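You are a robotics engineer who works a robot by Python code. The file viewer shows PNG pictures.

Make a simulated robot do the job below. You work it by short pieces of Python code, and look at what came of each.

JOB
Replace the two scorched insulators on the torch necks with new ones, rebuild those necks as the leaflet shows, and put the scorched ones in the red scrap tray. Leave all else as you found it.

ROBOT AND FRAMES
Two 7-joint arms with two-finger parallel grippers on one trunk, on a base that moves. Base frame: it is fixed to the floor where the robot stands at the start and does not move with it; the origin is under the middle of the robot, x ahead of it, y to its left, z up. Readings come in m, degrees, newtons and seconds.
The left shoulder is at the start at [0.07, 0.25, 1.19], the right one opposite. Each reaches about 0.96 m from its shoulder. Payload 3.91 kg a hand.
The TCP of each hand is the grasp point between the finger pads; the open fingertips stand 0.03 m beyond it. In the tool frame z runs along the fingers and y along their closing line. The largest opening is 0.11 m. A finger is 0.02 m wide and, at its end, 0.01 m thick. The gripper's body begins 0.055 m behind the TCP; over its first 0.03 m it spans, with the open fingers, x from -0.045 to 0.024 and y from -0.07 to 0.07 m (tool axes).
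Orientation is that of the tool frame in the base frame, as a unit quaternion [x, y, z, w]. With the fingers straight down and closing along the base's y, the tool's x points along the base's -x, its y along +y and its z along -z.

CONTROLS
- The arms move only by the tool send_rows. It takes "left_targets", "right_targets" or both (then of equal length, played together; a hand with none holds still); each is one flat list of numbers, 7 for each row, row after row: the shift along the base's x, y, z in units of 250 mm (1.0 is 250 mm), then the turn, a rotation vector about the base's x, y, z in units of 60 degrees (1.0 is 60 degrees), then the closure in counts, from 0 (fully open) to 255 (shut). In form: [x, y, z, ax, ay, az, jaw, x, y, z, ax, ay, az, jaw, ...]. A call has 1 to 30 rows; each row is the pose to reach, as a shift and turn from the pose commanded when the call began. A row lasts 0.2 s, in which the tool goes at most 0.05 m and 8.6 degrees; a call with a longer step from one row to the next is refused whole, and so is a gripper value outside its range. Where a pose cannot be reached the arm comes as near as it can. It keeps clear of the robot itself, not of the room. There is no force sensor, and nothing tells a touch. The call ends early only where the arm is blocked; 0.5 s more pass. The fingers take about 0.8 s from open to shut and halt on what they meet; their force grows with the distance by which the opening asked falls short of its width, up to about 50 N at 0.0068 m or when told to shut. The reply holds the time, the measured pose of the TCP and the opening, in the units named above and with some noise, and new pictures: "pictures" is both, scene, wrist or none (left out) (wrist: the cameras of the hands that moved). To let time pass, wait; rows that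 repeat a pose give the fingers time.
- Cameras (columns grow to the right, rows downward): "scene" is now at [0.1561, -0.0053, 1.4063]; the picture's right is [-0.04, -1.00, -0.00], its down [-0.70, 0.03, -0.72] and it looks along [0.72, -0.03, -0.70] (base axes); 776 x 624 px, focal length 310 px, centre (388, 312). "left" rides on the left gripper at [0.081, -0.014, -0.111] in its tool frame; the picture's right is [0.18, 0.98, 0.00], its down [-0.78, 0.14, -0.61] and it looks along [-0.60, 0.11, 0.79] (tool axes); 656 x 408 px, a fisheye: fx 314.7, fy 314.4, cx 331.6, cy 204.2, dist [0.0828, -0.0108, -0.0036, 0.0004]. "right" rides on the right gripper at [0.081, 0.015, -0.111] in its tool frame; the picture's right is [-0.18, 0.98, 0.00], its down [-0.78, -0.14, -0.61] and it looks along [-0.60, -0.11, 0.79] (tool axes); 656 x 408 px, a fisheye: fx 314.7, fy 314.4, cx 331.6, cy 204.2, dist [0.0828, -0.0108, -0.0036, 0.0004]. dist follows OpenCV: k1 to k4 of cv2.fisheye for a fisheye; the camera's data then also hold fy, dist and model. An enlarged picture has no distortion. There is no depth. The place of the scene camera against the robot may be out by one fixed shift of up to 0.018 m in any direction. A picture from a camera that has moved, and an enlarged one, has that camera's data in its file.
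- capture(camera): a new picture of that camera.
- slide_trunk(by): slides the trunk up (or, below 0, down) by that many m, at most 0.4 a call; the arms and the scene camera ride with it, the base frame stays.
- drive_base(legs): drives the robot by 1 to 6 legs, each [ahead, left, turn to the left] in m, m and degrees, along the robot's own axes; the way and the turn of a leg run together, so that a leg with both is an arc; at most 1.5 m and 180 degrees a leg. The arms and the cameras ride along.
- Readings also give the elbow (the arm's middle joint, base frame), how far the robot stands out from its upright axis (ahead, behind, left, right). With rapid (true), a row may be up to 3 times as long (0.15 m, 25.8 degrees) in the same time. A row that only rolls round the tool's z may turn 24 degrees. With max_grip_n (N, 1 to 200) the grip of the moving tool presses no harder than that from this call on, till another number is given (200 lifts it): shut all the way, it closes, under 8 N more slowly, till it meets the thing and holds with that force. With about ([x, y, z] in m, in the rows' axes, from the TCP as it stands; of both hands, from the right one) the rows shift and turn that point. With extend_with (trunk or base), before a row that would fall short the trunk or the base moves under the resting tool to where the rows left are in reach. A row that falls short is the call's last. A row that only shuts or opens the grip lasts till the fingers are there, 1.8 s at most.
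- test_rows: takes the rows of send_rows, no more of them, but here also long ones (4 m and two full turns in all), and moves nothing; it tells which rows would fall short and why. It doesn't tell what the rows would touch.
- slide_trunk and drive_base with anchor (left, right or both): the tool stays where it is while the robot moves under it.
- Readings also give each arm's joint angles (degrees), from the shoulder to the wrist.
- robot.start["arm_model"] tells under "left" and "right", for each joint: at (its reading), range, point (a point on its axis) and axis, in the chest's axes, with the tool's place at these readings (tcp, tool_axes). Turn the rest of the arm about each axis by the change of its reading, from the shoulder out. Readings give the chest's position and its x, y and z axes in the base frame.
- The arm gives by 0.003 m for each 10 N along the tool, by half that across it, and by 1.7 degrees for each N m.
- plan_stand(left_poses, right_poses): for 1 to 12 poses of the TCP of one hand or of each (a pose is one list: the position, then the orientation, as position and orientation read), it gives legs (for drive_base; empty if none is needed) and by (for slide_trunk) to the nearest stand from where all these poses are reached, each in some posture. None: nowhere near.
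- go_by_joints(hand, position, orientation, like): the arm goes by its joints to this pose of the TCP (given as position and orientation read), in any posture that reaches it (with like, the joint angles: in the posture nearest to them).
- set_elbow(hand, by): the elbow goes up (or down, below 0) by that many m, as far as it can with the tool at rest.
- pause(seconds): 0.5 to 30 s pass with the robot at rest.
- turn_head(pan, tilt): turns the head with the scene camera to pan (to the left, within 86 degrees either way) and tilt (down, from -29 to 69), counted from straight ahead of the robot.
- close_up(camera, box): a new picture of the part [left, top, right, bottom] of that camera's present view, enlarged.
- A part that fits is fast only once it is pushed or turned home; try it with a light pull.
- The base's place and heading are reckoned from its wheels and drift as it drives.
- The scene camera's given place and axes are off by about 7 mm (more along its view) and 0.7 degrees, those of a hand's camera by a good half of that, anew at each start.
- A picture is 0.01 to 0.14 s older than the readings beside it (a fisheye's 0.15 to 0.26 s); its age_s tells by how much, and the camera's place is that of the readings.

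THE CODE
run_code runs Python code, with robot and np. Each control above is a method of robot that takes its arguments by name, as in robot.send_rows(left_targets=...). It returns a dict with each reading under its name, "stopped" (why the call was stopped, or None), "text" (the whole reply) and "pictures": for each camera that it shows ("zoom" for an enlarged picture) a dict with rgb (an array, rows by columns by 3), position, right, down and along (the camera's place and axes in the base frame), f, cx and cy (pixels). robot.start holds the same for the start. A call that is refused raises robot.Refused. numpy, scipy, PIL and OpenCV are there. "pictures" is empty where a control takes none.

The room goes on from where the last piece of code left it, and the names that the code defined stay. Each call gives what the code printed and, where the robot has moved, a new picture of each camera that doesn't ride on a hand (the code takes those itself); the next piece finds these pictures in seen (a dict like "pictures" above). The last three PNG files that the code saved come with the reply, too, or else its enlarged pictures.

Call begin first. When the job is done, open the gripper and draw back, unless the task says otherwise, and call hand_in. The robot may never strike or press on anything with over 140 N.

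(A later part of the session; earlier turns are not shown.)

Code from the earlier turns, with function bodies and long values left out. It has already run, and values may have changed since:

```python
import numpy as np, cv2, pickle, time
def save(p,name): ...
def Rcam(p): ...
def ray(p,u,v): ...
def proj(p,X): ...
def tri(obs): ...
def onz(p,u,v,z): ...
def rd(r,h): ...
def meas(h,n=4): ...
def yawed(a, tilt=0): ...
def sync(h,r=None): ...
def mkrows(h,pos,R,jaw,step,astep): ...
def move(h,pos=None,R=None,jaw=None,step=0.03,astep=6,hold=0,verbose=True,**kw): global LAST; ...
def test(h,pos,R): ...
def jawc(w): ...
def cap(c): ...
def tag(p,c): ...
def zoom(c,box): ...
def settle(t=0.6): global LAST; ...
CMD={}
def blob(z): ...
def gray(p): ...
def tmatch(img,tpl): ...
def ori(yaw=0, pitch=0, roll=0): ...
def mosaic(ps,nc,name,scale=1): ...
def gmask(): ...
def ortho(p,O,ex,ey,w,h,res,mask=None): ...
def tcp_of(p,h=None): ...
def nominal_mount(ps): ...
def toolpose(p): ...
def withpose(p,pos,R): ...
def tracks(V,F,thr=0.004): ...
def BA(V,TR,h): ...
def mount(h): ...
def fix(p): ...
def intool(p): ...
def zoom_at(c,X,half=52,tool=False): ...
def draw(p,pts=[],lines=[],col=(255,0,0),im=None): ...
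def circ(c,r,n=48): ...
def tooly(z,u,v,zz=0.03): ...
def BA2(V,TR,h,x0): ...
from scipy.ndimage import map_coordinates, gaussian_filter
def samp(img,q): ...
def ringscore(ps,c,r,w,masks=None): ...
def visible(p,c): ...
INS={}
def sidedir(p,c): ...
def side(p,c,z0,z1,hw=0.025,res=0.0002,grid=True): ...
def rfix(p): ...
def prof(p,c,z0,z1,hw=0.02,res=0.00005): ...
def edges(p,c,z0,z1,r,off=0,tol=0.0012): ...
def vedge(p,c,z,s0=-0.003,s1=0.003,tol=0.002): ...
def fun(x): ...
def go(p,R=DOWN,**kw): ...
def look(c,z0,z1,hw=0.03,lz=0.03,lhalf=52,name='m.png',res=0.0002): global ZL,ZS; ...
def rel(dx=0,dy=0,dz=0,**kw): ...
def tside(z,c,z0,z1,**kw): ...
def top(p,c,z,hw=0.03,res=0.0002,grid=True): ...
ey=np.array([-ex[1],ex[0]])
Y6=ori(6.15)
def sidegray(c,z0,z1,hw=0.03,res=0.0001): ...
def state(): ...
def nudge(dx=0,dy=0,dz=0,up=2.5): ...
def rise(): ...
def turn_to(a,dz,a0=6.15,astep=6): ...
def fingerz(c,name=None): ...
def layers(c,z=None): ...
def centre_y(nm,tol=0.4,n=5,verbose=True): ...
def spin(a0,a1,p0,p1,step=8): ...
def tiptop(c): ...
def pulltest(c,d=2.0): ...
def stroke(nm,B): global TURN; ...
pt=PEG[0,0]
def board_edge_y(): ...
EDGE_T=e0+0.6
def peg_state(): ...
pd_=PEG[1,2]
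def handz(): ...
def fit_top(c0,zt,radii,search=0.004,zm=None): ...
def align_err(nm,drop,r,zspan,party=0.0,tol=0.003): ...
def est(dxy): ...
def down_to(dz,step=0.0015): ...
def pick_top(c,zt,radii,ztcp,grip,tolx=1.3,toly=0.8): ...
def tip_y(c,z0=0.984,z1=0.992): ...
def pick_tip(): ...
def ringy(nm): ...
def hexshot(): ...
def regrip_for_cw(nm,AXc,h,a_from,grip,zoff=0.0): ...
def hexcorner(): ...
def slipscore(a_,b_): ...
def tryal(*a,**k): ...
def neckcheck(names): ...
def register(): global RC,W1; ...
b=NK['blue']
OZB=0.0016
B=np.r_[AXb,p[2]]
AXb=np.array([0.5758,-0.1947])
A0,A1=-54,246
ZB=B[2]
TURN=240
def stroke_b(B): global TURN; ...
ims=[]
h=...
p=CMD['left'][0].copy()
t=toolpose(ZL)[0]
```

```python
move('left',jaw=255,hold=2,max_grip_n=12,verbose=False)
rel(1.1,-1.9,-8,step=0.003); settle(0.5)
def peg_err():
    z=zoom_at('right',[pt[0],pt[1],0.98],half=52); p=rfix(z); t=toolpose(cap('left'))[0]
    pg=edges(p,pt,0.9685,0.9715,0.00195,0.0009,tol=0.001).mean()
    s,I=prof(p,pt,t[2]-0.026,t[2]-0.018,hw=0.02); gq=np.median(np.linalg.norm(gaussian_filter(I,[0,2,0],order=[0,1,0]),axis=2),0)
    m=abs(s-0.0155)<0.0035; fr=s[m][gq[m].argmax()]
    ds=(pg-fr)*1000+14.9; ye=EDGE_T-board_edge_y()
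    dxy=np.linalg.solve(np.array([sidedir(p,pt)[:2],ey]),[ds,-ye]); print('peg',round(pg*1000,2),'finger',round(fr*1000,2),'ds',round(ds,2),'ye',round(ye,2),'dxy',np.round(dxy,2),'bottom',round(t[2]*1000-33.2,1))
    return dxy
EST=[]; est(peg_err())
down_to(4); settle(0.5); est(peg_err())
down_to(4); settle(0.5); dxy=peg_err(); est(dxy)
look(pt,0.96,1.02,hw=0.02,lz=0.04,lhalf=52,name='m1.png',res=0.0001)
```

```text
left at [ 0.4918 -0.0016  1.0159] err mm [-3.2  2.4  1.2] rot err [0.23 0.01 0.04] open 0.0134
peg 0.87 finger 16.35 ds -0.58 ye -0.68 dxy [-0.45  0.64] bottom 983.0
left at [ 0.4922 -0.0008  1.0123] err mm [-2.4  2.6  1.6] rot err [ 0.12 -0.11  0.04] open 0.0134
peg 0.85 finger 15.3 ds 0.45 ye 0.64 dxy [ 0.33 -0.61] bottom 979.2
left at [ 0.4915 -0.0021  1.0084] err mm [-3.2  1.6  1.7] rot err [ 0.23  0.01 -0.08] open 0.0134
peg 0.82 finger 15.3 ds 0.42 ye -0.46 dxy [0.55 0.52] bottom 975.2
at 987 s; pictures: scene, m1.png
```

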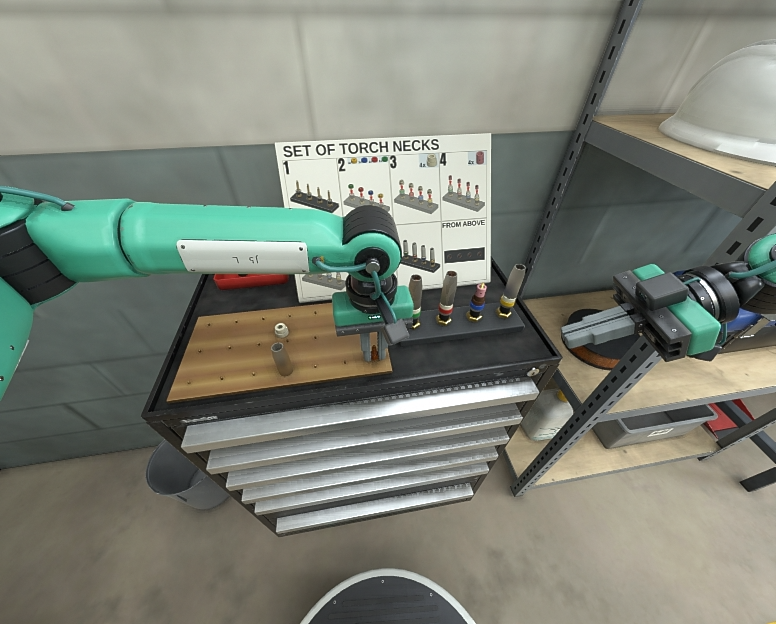

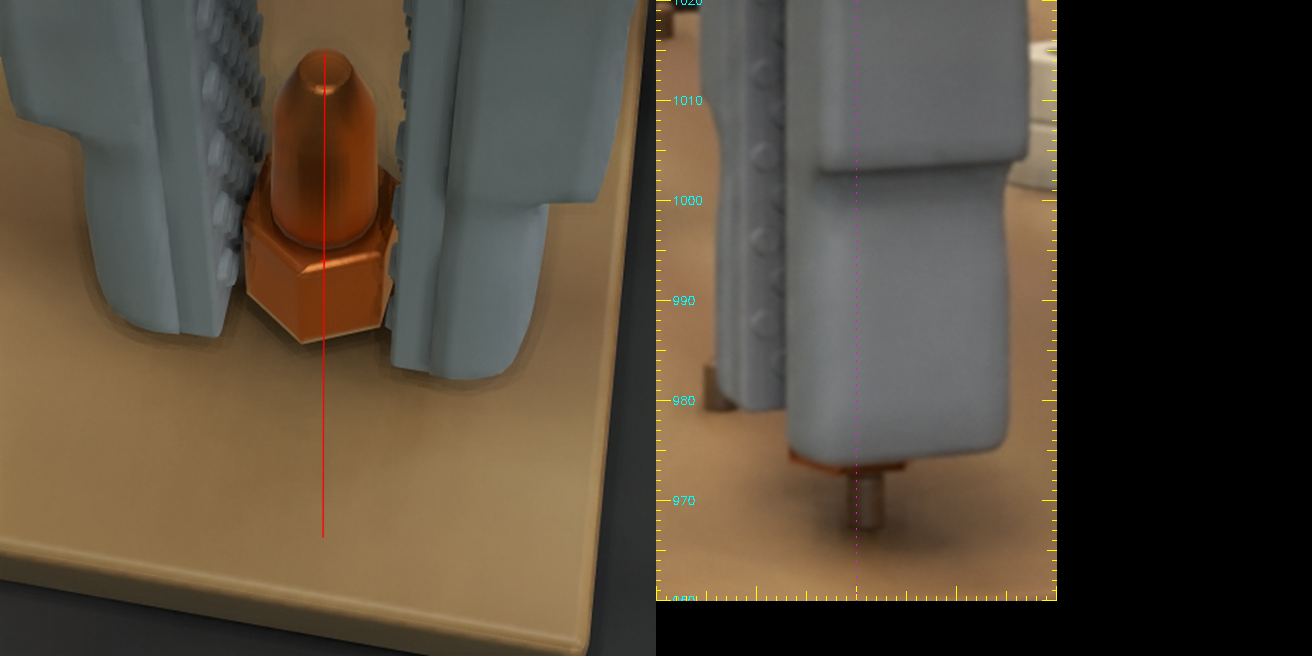

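```python
EST=[np.mean(EST,0)+[0.0004,0]]
refc=hexcorner()
down_to(3,step=0.001); settle(0.5); peg_err(); sc=slipscore(refc,hexcorner()); print('same in hand',sc)
look(pt,0.96,1.02,hw=0.02,lz=0.04,lhalf=52,name='m0.png',res=0.0001)
assert sc>0.85
down_to(3.6,step=0.0012); settle(0.5); sc=slipscore(refc,hexcorner()); print('same in hand',sc,toolpose(cap('left'))[0])
look(pt,0.96,1.02,hw=0.02,lz=0.04,lhalf=52,name='m1.png',res=0.0001)
```

```text
left at [ 0.4937 -0.0024  1.0059] err mm [-1.6  1.1  2.2] rot err [0.11 0.01 0.04] open 0.0134
peg 0.9 finger 16.6 ds -0.8 ye -0.45 dxy [-0.74  0.38] bottom 972.9
same in hand 0.9871197881946788
left at [ 0.4931 -0.0018  1.0022] err mm [-2.2  1.7  2.1] rot err [0.11 0.01 0.04] open 0.0134
same in hand 0.9863597427032502 [ 0.4928 -0.0019  1.002 ]
at 990 s; pictures: scene, m0.png, m1.png
```

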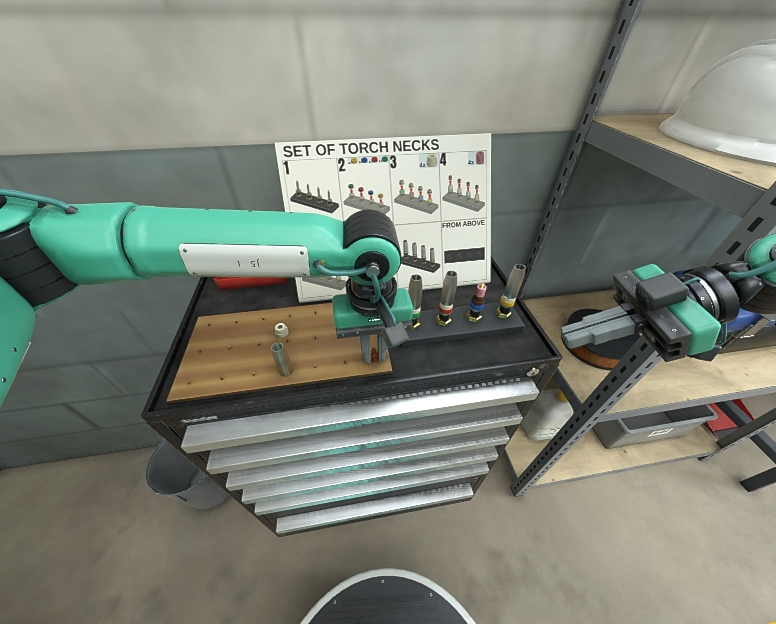

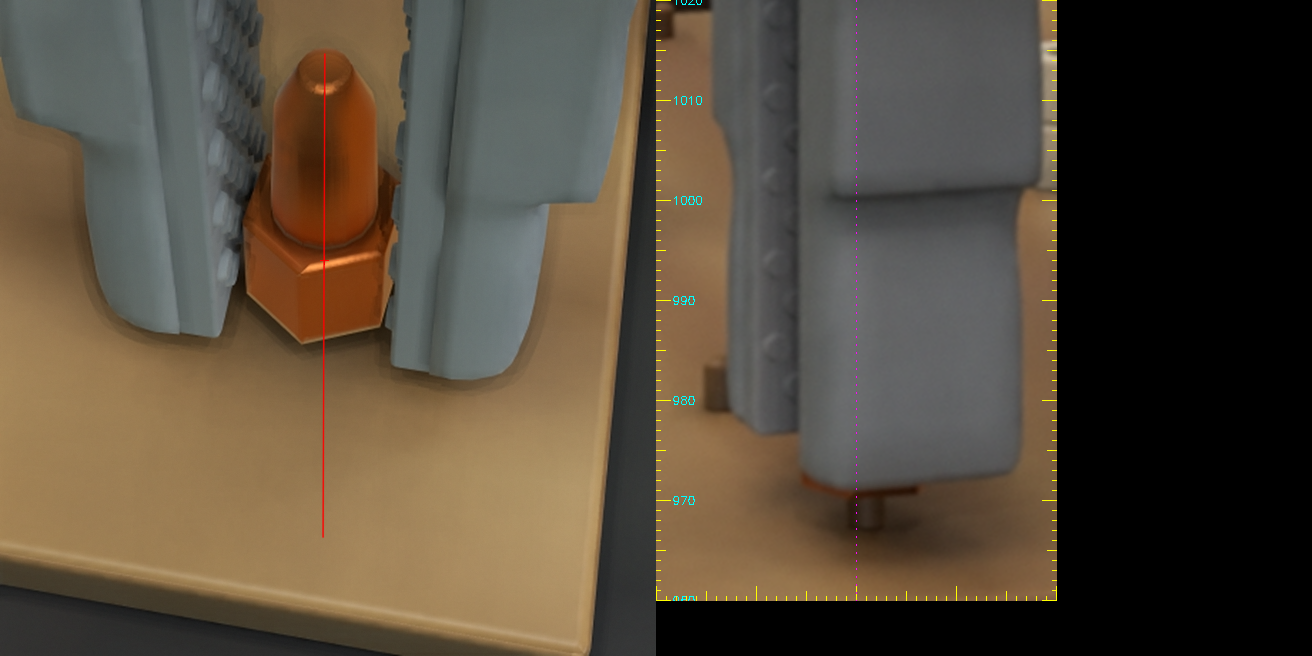

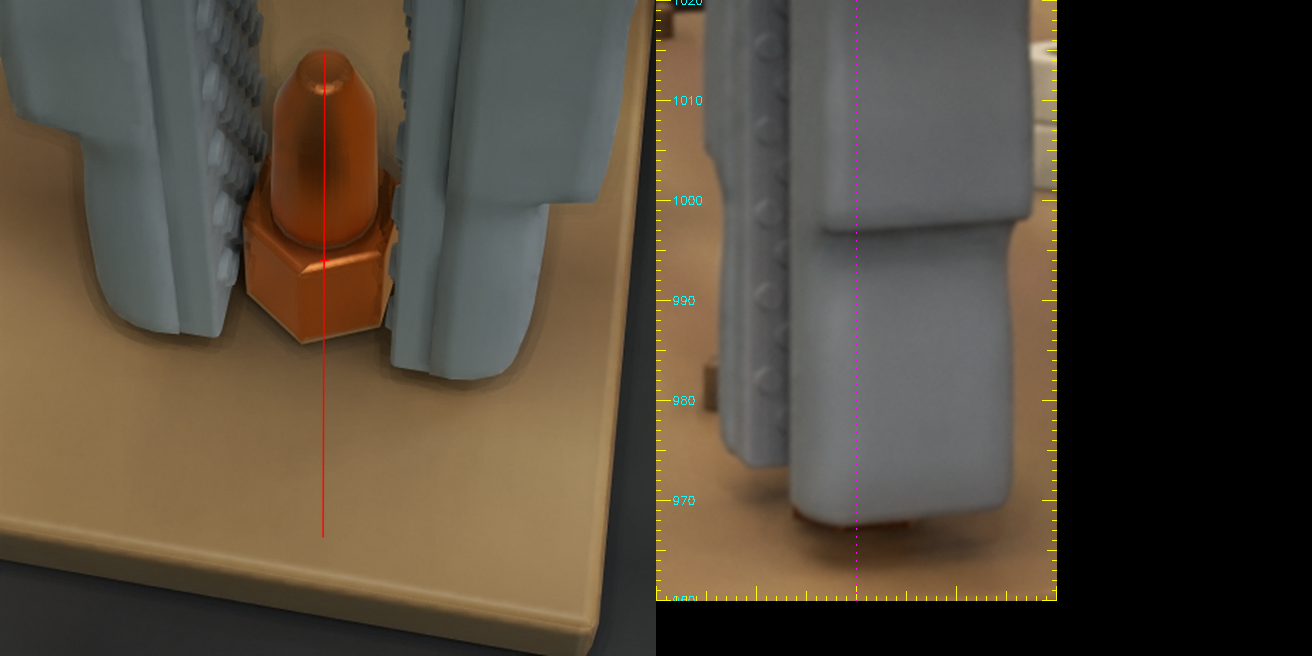

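```python
rel(0,0,-1.3); move('left',jaw=jawc(0.026),hold=4); settle(0.5); rel(0,0,38,step=0.007); settle(0.5)
c,d,q,dbg=fit_top(pt,0.9992,[0.0021],search=0.003); print('tip parked',c,q); save(dbg,'m2.png')
go([pt[0],pt[1],1.15],Y6,step=0.02); move('left',np.r_[AXb,1.15],Y6,step=0.025); move('left',np.r_[AXb,1.098-OZB],Y6,step=0.008); settle(0.6)
dy=ringy('blue')[0]; print(dy); assert abs(dy)<2.5
move('left',np.r_[AXb,1.0725-OZB],Y6,step=0.005); settle(0.5); centre_y('blue',tol=0.4)
move('left',jaw=255,hold=4,max_grip_n=15); settle(0.5)
t=toolpose(cap('left'))[0]; DD=t[2]-1.0367; print(t,DD)
rel(0,0,4,step=0.0015); settle(0.5)
look(b,1.0,1.08,hw=0.025,lz=0.04,lhalf=52,name='m1.png',res=0.000125)
```

```text
left at [ 0.4936 -0.      1.0012] err mm [-1.7  3.5  2.4] rot err [ 0.11  0.01 -0.08] open 0.0134
left at [0.4935 0.     1.0023] err mm [-1.8  3.5  3.5] rot err [ 0.23  0.01 -0.08] open 0.0256
left at [ 0.4928 -0.0025  1.0369] err mm [-2.5  1.   0.1] rot err [ 0.22  0.13 -0.08] open 0.0256
tip parked [ 0.4925 -0.0009  0.9992] 2.8319669276113695
left at [ 0.4914 -0.0006  1.1498] err mm [-2.5  0.7  2.1] rot err [ 0.22  0.13 -0.08] open 0.0256
left at [ 0.573  -0.1937  1.1511] err mm [-2.8  1.   1.1] rot err [-0.11 -0.01  0.15] open 0.0256
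left at [ 0.5741 -0.1932  1.098 ] err mm [-1.7  1.5  1.6] rot err [-0.11 -0.12  0.15] open 0.0256
-1.2303461023507103
left at [ 0.5714 -0.1917  1.072 ] err mm [-4.4  3.   1.1] rot err [-0.11 -0.12  0.15] open 0.0256
dy -1.62 w 25.15 [ 0.5719 -0.1914  1.0723]
dy 0.36 w 25.15 [ 0.5735 -0.1934  1.0721]
left at [ 0.573  -0.1931  1.0718] err mm [-2.9  2.6  0.9] rot err [-0.01  0.11  0.15] open 0.0151
[ 0.5731 -0.1929  1.0726] 0.0358983964133075
left at [ 0.5732 -0.1947  1.0764] err mm [-2.7  1.   1.5] rot err [-0.01  0.11  0.15] open 0.0151
at 1009 s; pictures: scene, m2.png, m1.png
```

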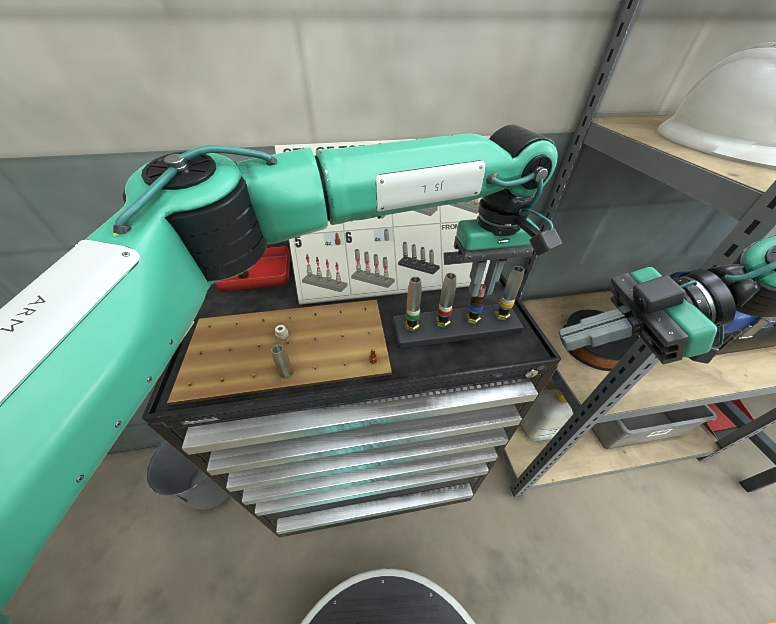

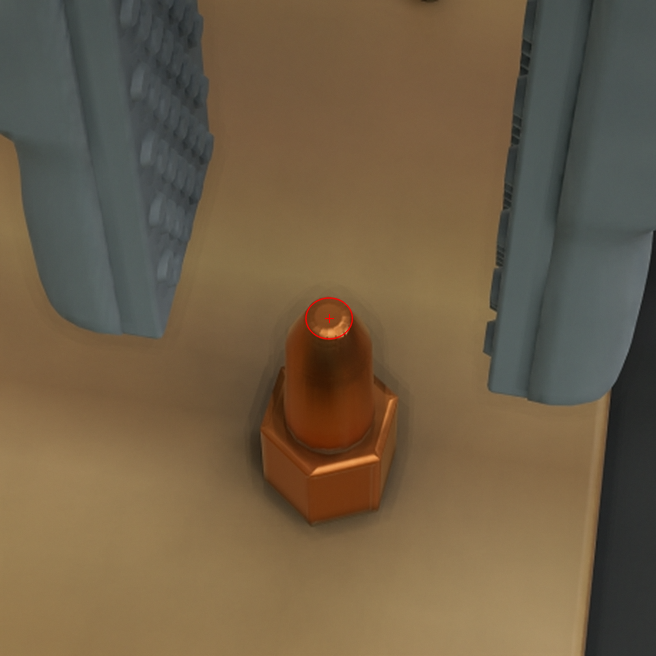

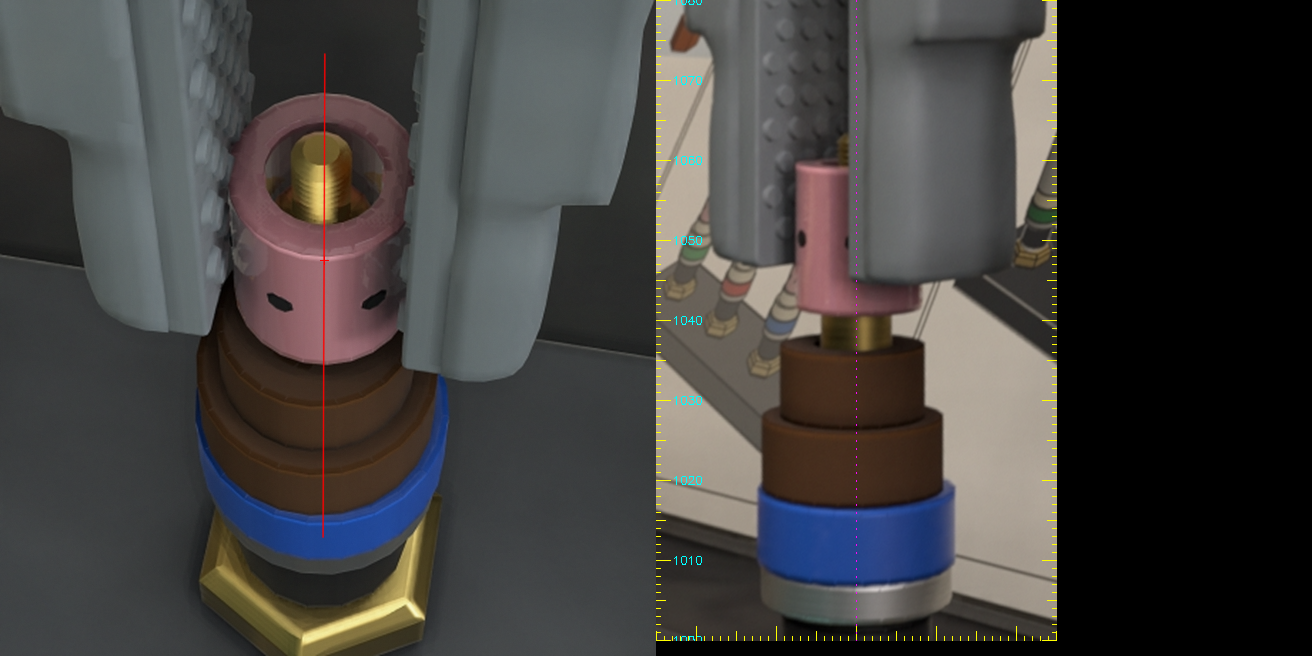

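```python
rel(0,0,30,step=0.0025); go([b[0],b[1],1.155],Y6,step=0.012); go([pd_[0],pd_[1],1.155],Y6,step=0.025); go([pd_[0],pd_[1],1.06],Y6,step=0.015); settle(0.5)
save(cap('left'),'m0.png')
c,d,q,dbg=fit_top(INS['b'],0.9862,[0.0049,0.0091]); print('other insulator',c,q); assert q>2
go([pd_[0],pd_[1],0.9682+DD+0.017],Y6,step=0.01); settle(0.6)
look(pd_,0.96,1.02,hw=0.02,lz=0.04,lhalf=52,name='m1.png',res=0.0001); print(toolpose(ZL)[0])
```

```text
left at [ 0.5753 -0.1959  1.1075] err mm [-0.6 -0.2  2.6] rot err [-0.01  0.11  0.15] open 0.0151
left at [ 0.5734 -0.1941  1.1528] err mm [-2.3  0.8  0.1] rot err [-0.01  0.11  0.15] open 0.0151
left at [0.5439 0.103  1.1536] err mm [-3.2 -0.5  0.9] rot err [-0.11 -0.01  0.15] open 0.0151
left at [0.5429 0.106  1.059 ] err mm [-4.2  2.5  1.3] rot err [-0.11 -0.01  0.15] open 0.0151
other insulator [0.5621 0.1672 0.9862] 3.9656710526480015
left at [0.5437 0.1038 1.0198] err mm [-3.4  0.3  1. ] rot err [-0.11 -0.01  0.15] open 0.0151
[0.5435 0.1048 1.0204]
at 1020 s; pictures: scene, m0.png, m1.png
```

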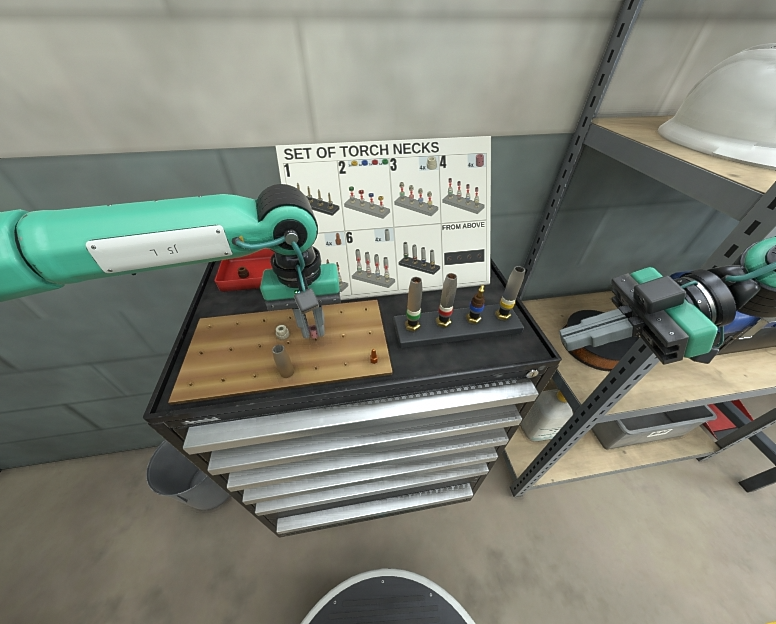

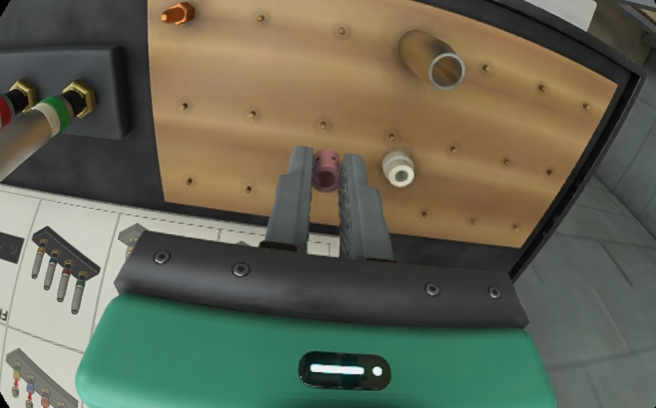

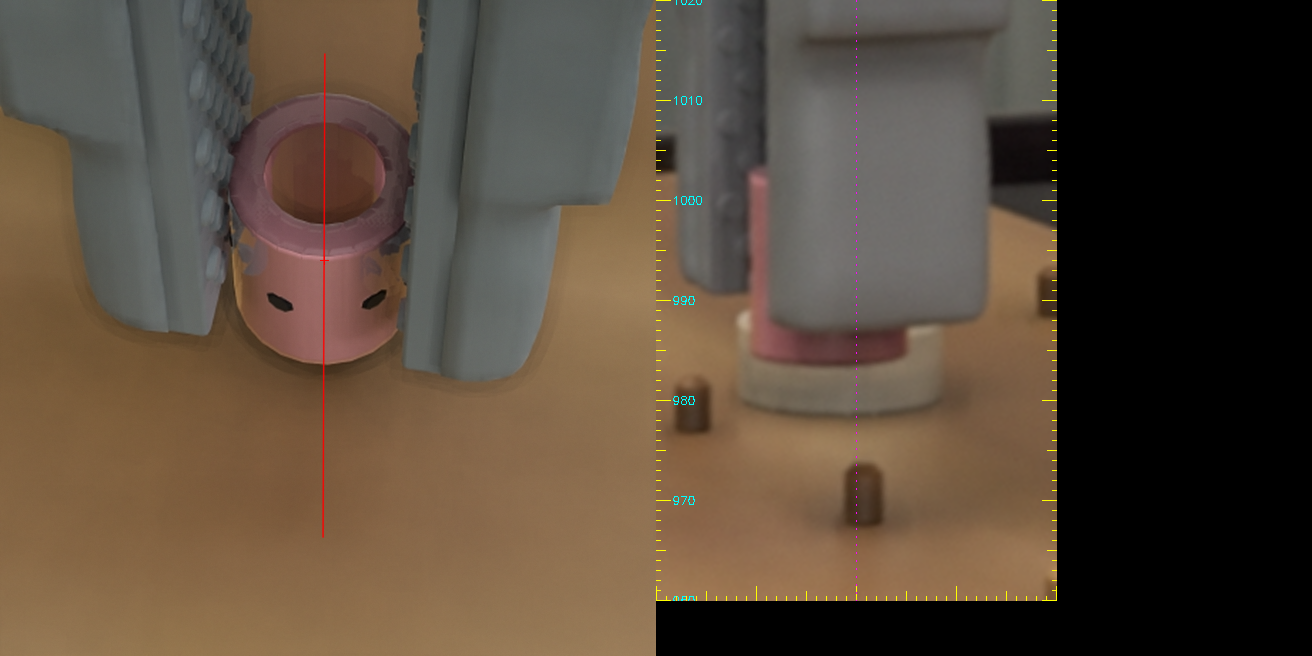

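```python
rel(3.3,0,-8,step=0.003); settle(0.5)
z=zoom_at('right',[pd_[0],pd_[1],0.98],half=52); p=rfix(z); t=toolpose(cap('left'))[0]
pg=edges(p,pd_,0.9690,0.9720,0.00195,0.0007,tol=0.001); de=edges(p,pd_,t[2]-DD+0.0005,t[2]-DD+0.002,0.0079,0.0007,tol=0.003)
print(pg*1000,de*1000,t); look(pd_,0.96,1.02,hw=0.02,lz=0.04,lhalf=52,name='m0.png',res=0.0001)
ds=(pg.mean()-de.mean())*1000; assert abs(ds)<2 and abs(t[1]-0.1045)<0.002
rel(ds*0.6,0,-6,step=0.002); rel(0,0,-3,step=0.001); settle(0.5)
look(pd_,0.96,1.02,hw=0.02,lz=0.04,lhalf=52,name='m1.png',res=0.0001); print(toolpose(ZL)[0][2]-DD)
```

```text
left at [0.5489 0.106  1.0119] err mm [-1.5  2.5  1.1] rot err [-0.11 -0.01  0.15] open 0.0151
[-1.2  2.6] [-5.7   9.75] [0.5488 0.1058 1.0119]
left at [0.5501 0.1054 1.0064] err mm [0.5 1.9 1.6] rot err [-0.11 -0.01  0.15] open 0.0151
left at [0.5478 0.1061 1.0046] err mm [-1.8  2.6  2.8] rot err [-0.11 -0.01  0.15] open 0.0151
0.9687287452289786
at 1024 s; pictures: scene, m0.png, m1.png
```

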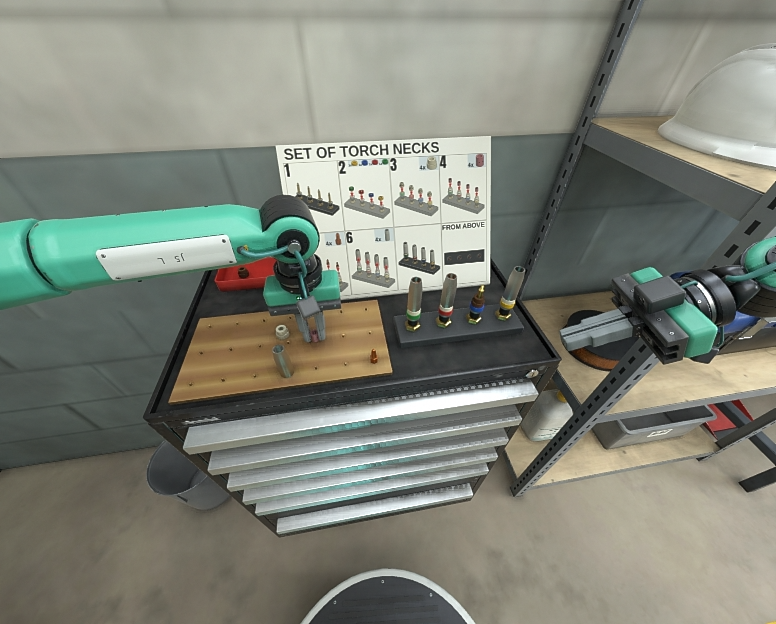

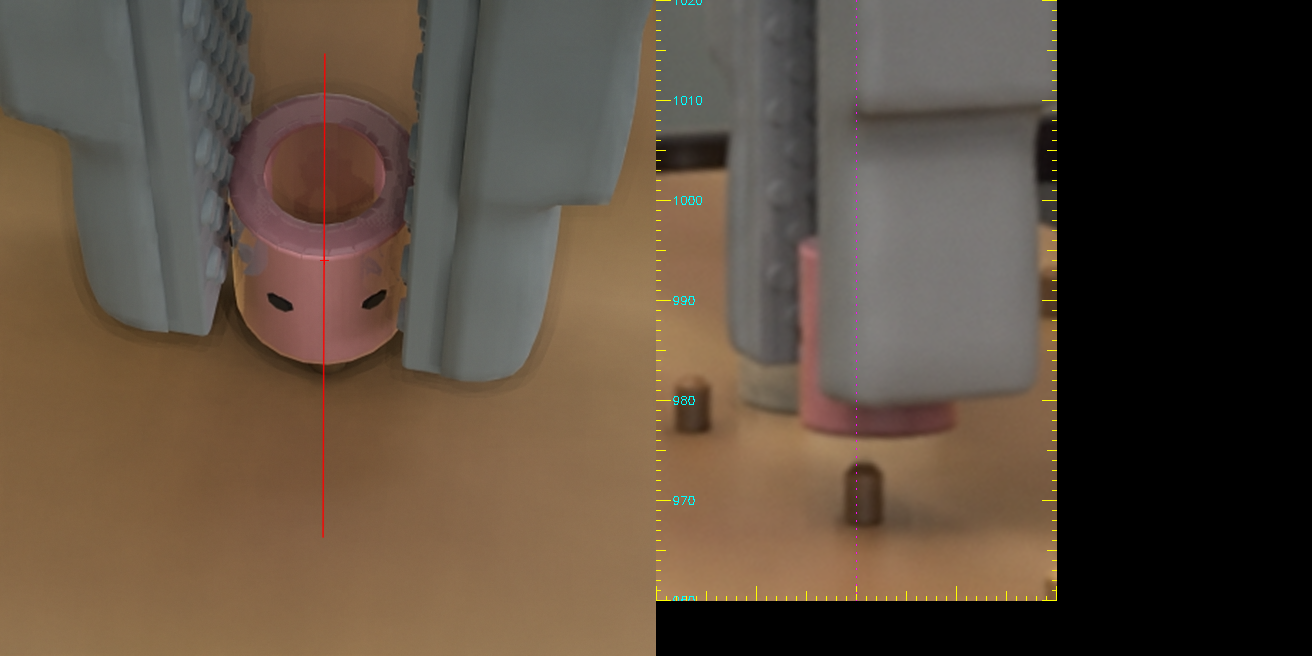

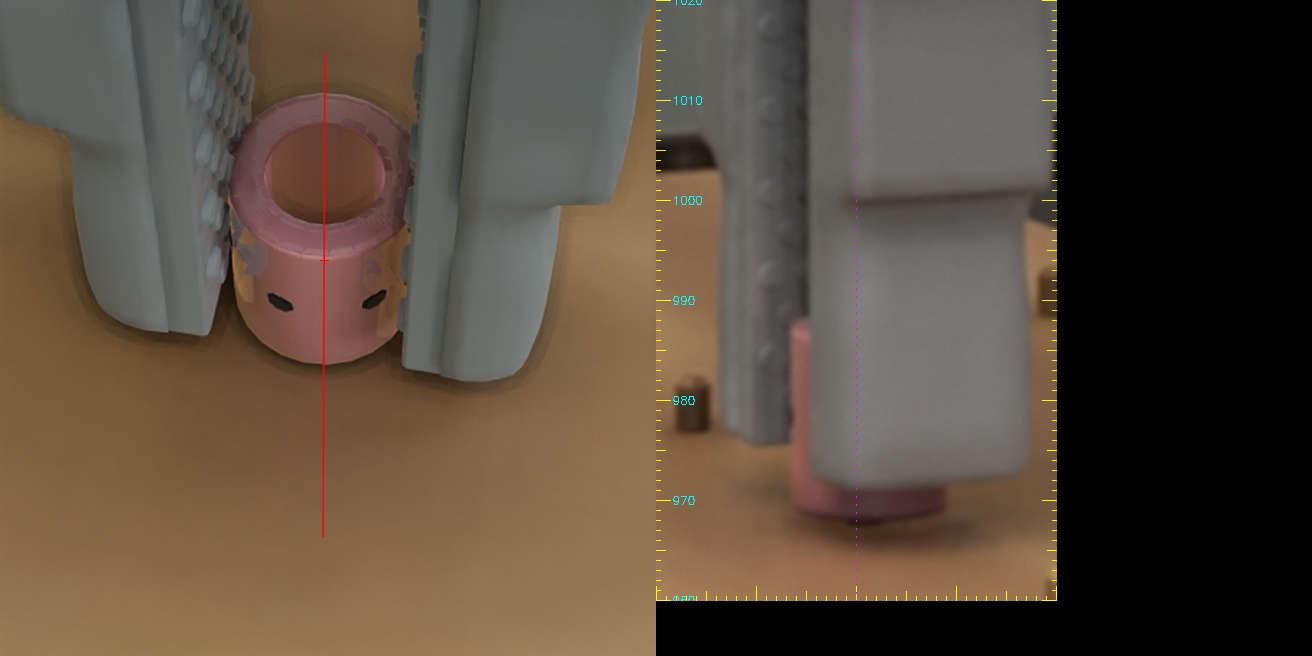

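```python
rel(-0.4,-0.5,-1.6); settle(0.5); move('left',jaw=jawc(0.029),hold=4); settle(0.5); rel(0,0,35,step=0.007); settle(0.5)
c,d,q,dbg=fit_top(pd_,0.9862,[0.0049,0.0079]); print('diffuser parked',c,q); CD=c
go([pd_[0],pd_[1],1.15],Y6,step=0.02); move('left',np.r_[AXb,1.15],Y6,step=0.025); move('left',np.r_[AXb,1.09-OZB],Y6,step=0.008); settle(0.6)
dy=ringy('blue')[0]; print(dy); assert abs(dy)<2.5
move('left',np.r_[AXb+[0.0004,-0.0005],1.0605-OZB],Y6,step=0.005); settle(0.5); centre_y('blue',tol=0.45)
look(b,1.0,1.08,hw=0.03,lz=0.04,lhalf=52,name='m0.png',res=0.000125); t=toolpose(ZL)[0]; print(t); assert 1.0588<t[2]<1.063
move('left',jaw=255,hold=4,max_grip_n=15); settle(0.5); DI=toolpose(cap('left'))[0][2]-1.0187
rel(0,0,4,step=0.0015); settle(0.5)
look(b,1.0,1.08,hw=0.025,lz=0.04,lhalf=52,name='m1.png',res=0.000125)
```

```text
left at [0.5468 0.1042 1.0026] err mm [-2.4  1.2  2.4] rot err [-0.11 -0.01  0.15] open 0.0151
left at [0.5467 0.105  1.0026] err mm [-2.5  2.   2.4] rot err [-0.01  0.11  0.15] open 0.029
left at [0.5476 0.1045 1.0365] err mm [-1.6  1.5  1.3] rot err [0.   0.   0.15] open 0.029
diffuser parked [0.5473 0.1057 0.9862] 3.18904743131192
left at [0.5458 0.1051 1.15  ] err mm [-1.3  1.6  2.3] rot err [0.   0.   0.15] open 0.029
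left at [ 0.5734 -0.194   1.1499] err mm [-2.4  0.7 -0.1] rot err [0.11 0.01 0.15] open 0.029
left at [ 0.5742 -0.1925  1.0895] err mm [-1.6  2.2  1.1] rot err [0.   0.   0.15] open 0.029
-1.3035100409168316
left at [ 0.5751 -0.195   1.0589] err mm [-1.1  0.2  0. ] rot err [0.   0.   0.15] open 0.029
dy 0.01 w 25.05 [ 0.5748 -0.1945  1.0596]
[ 0.5748 -0.1945  1.0596]
left at [ 0.5754 -0.1947  1.0594] err mm [-0.8  0.5  0.5] rot err [ 0.01 -0.11  0.04] open 0.0175
left at [ 0.5743 -0.1942  1.0634] err mm [-1.9  1.   0.5] rot err [ 0.01 -0.11  0.04] open 0.0175
at 1042 s; pictures: scene, m0.png, m1.png
```

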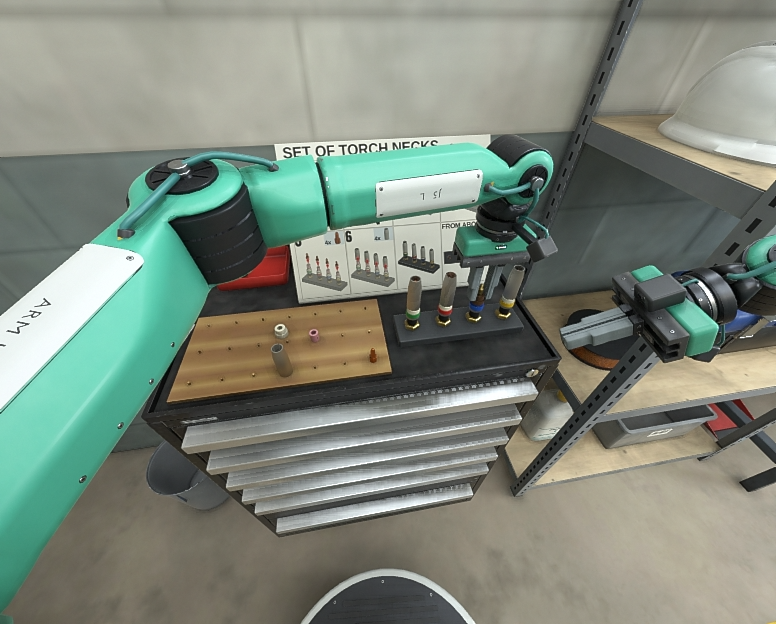

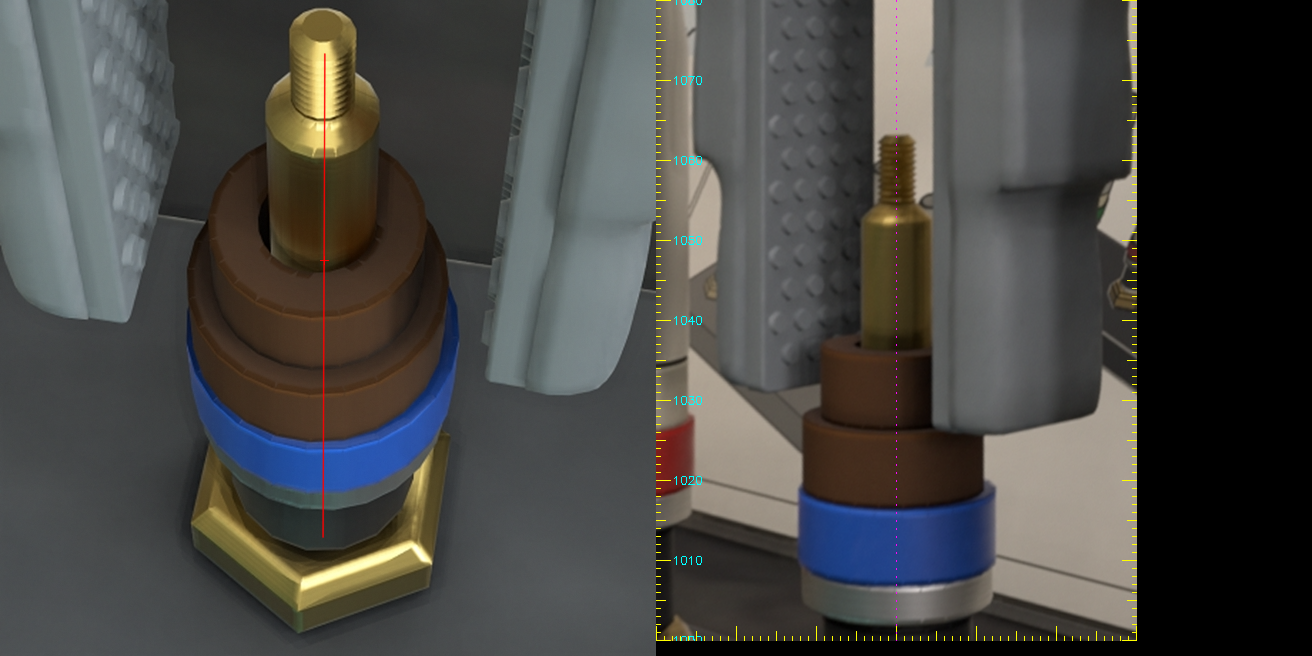

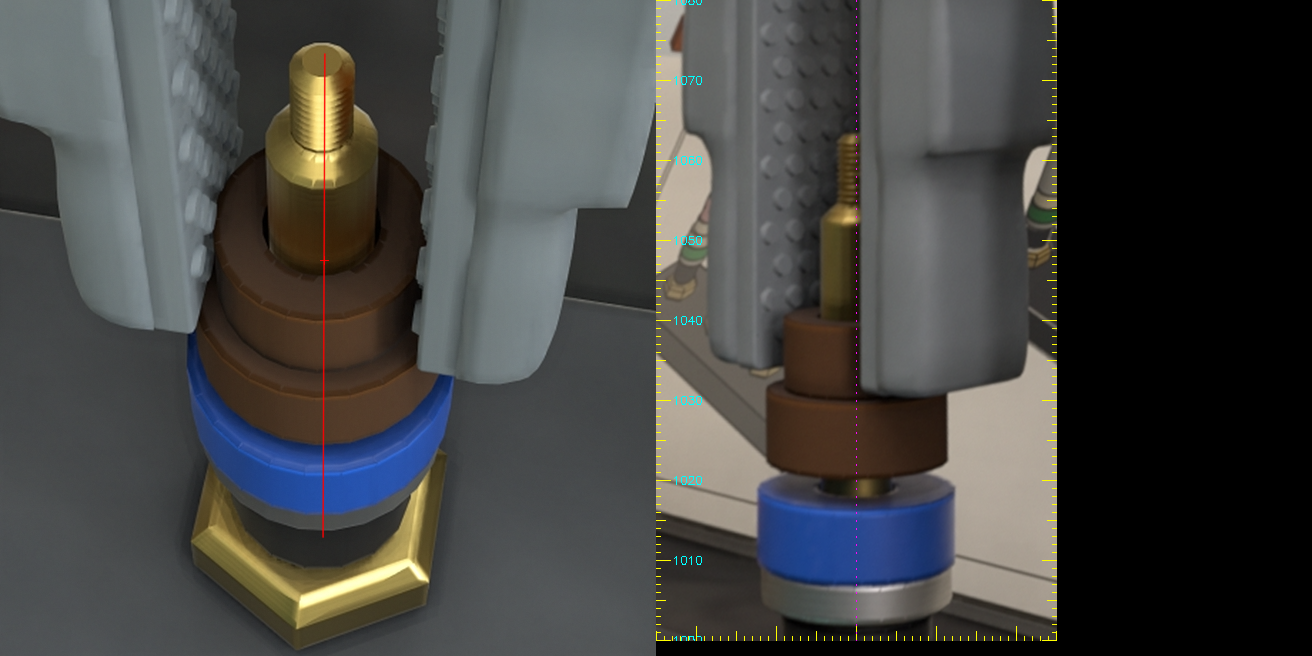

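```python
rel(0,0,50,step=0.003); go([b[0],b[1],1.16],Y6,step=0.012); go([0.56,0.05,1.16],Y6,step=0.03); go([0.58,0.29,1.14],Y6,step=0.03)
go([0.745,0.27,1.10],Y6,step=0.025); go([0.745,0.254,1.04],Y6,step=0.012); settle(0.6)
TB=cap('left'); q_=fix(TB)
save(draw(q_,[[0.745,0.254,0.964]],[circ([0.745,0.254,0.964],0.0115),circ([0.756,0.2935,0.964],0.0115)],col=(0,255,0)),'m1.png'); print(DI)
```

```text
left at [ 0.5744 -0.1938  1.1144] err mm [-1.8  1.4  1.5] rot err [ 0.01 -0.11  0.04] open 0.0175
left at [ 0.5726 -0.1945  1.1578] err mm [-3.1  0.4  0.1] rot err [0.   0.   0.04] open 0.0175
left at [0.5627 0.0484 1.1602] err mm [ 1.2 -1.1  2.5] rot err [ 0.01 -0.11  0.04] open 0.0175
left at [0.5797 0.291  1.1399] err mm [-1.8  1.5  2.2] rot err [ 0.01 -0.11  0.04] open 0.0175
left at [0.7466 0.2714 1.1017] err mm [0.1 1.9 4. ] rot err [ 0.01 -0.11  0.04] open 0.0175
left at [0.7452 0.2527 1.0402] err mm [-1.3 -0.8  2.5] rot err [ 0.01 -0.11  0.04] open 0.0175
0.04089923658655659
at 1057 s; pictures: scene, m1.png
```

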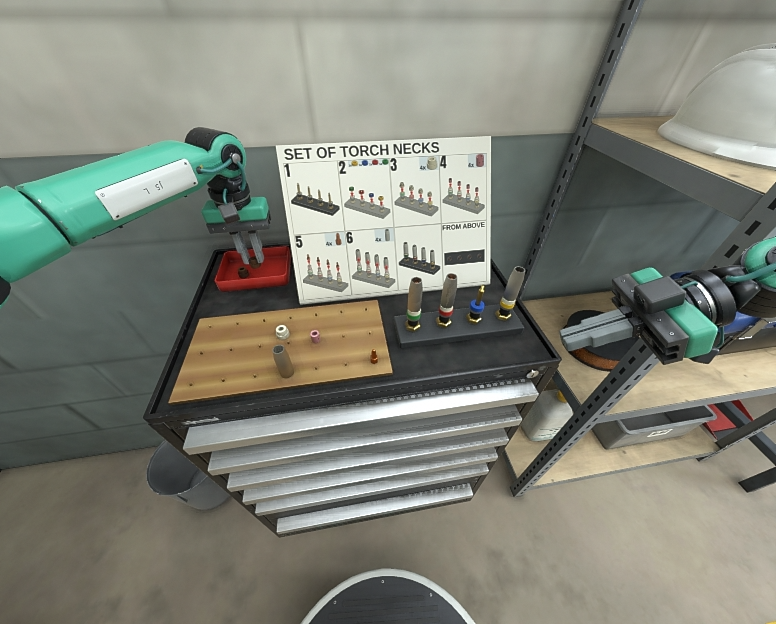

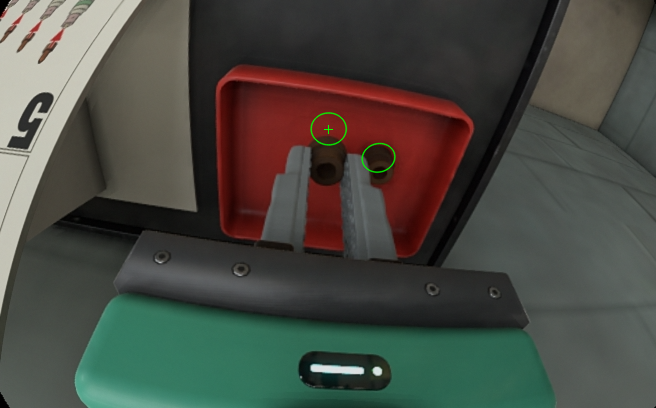

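```python
go([0.745,0.253,0.964+DI+0.005],Y6,step=0.006); settle(0.5); t=handz(); print(t)
rel(0,0,-(t[2]-0.964-DI)*1000-0.3,step=0.0012); settle(0.5); t=handz(); print(t,t[2]-DI)
assert t[2]-DI<0.966
move('left',jaw=jawc(0.025),hold=4); settle(0.5); rel(0,0,35,step=0.006); go([0.745,0.27,1.10],Y6,step=0.015); settle(0.5); save(cap('left'),'m0.png')
ib=INS['b']
go([0.58,0.27,1.11],Y6,step=0.03,jaw=jawc(0.029)); go([ib[0],ib[1],1.09],Y6,step=0.02); settle(0.8)
save(cap('left'),'m1.png')
c,d,q,dbg=fit_top(ib,0.9862,[0.0049,0.0091]); print(c,d,q); save(dbg,'m2.png')
```

```text
left at [0.7455 0.2545 1.0084] err mm [-1.   2.   0.8] rot err [0.   0.   0.04] open 0.0175
[0.7449 0.2548 1.008 ]
left at [0.7459 0.2531 1.0044] err mm [-0.6  0.6  0.2] rot err [ 0.01 -0.11  0.04] open 0.0175
[0.7458 0.2532 1.0048] 0.9639498483335276
left at [0.7462 0.2534 1.0045] err mm [-0.3  0.9  0.3] rot err [0.11 0.01 0.04] open 0.0244
left at [0.7443 0.2557 1.0407] err mm [-2.2  3.2  1.5] rot err [0.11 0.01 0.04] open 0.0244
left at [0.7463 0.2702 1.1007] err mm [-0.2  0.7  3. ] rot err [0.   0.   0.04] open 0.0244
left at [0.5791 0.2673 1.1121] err mm [-2.4 -2.2  4.4] rot err [ 0.13 -0.22  0.04] open 0.0294
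left at [0.562  0.169  1.0894] err mm [-1.3  2.2  1.7] rot err [0.22 0.24 0.04] open 0.0294
[0.5617 0.1677 0.9862] [  -0.1709   -0.7745 -102.6392] 4.0608698467988
at 1070 s; pictures: scene, m0.png, m1.png, m2.png
```

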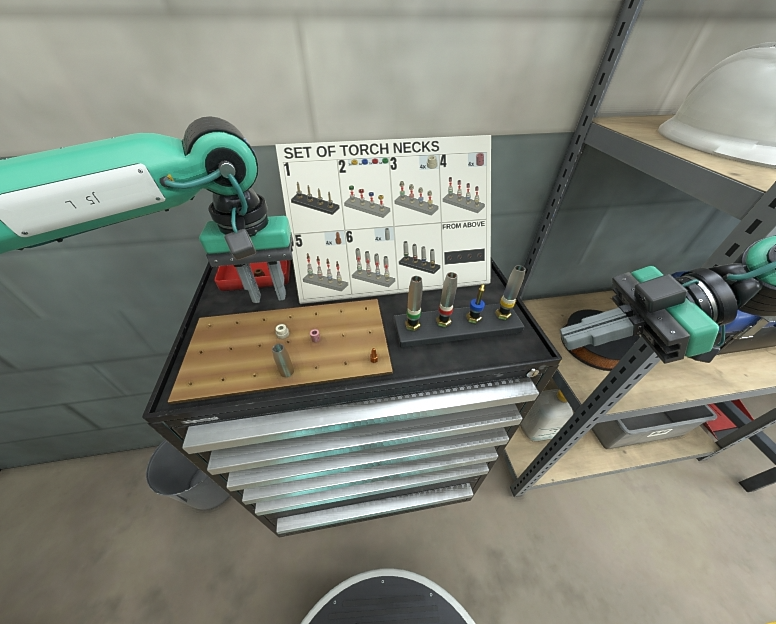

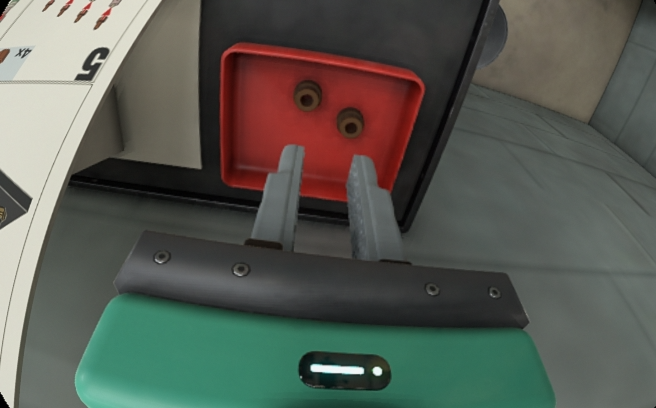

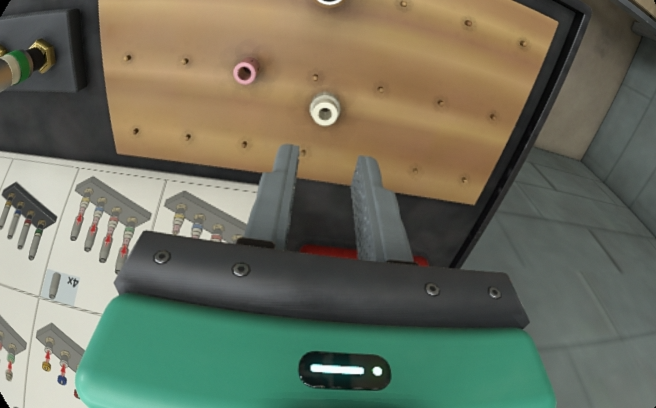

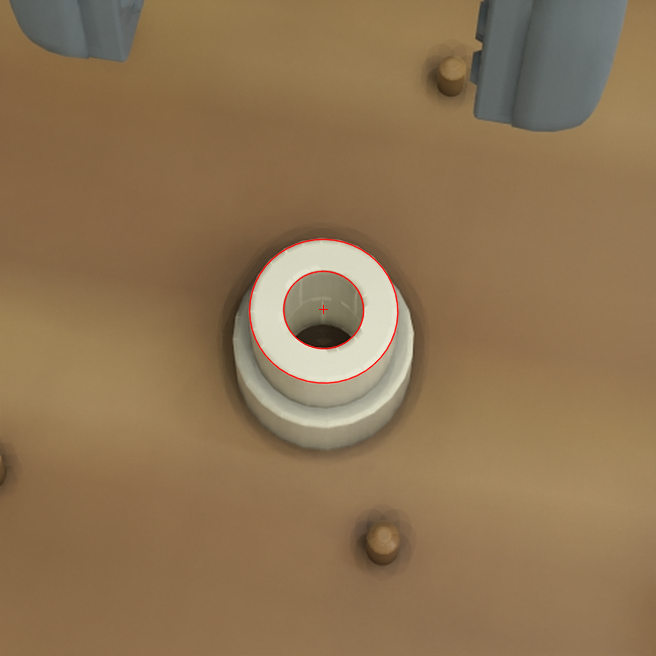

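```python
c=pick_top(c,0.9862,[0.0049,0.0091],1.0095,15)
t=handz(); DI=t[2]-0.9682; print('drop',DI)
rel(0,0,25,step=0.005); go([c[0],c[1],1.165],Y6,step=0.02); move('left',np.r_[AXb,1.165],Y6,step=0.025); move('left',np.r_[AXb,1.069+DI-OZB],Y6,step=0.008); settle(0.6)
look(b,1.02,1.10,hw=0.025,lz=0.05,lhalf=52,name='m1.png',res=0.000125); print(toolpose(ZL)[0])
EST=[]; dxy,zb=tryal('blue',DI,0.0114,(0.002,0.007),0.1)
```

```text
left at [0.5596 0.1688 1.0304] err mm [-3.6  1.6  1.2] rot err [0.1  0.23 0.04] open 0.0294
[0.5618 0.1678 0.9862] [  1.7215  -1.3744 -44.0552] 3.4439462124613756
left at [0.5621 0.1652 1.0086] err mm [-2.3 -1.   0.8] rot err [0.1  0.23 0.04] open 0.0294
[0.5622 0.1678 0.9862] [  0.2491   2.4679 -22.6373] 3.2323611546160436
[0.5618 0.1673 0.9862] [ -0.5504   0.0429 -22.2171] 3.4566420026506184
left at [0.5629 0.1691 1.0081] err mm [-1.7  1.4  0.3] rot err [-0.23 -0.01  0.04] open 0.0166
drop 0.040027074997286194
left at [0.5624 0.1682 1.0342] err mm [-2.2  0.5  1.4] rot err [-0.23 -0.01  0.04] open 0.0166
left at [0.5595 0.1687 1.1635] err mm [-3.8  1.9  0.8] rot err [-0.23 -0.01  0.04] open 0.0166
left at [ 0.5735 -0.1912  1.1665] err mm [-2.3  3.5  1.5] rot err [-0.11 -0.01  0.04] open 0.0166
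left at [ 0.5733 -0.1943  1.1093] err mm [-2.5  0.4  1.9] rot err [-0.11 -0.01  0.04] open 0.0166
[ 0.5735 -0.194   1.109 ]
  s 0.75 (w 22.8, ref w 18.1) ytool -0.53 -> dxy [ 0.59 -0.47] bottom 1069.0
at 1088 s; pictures: scene, m1.png
```

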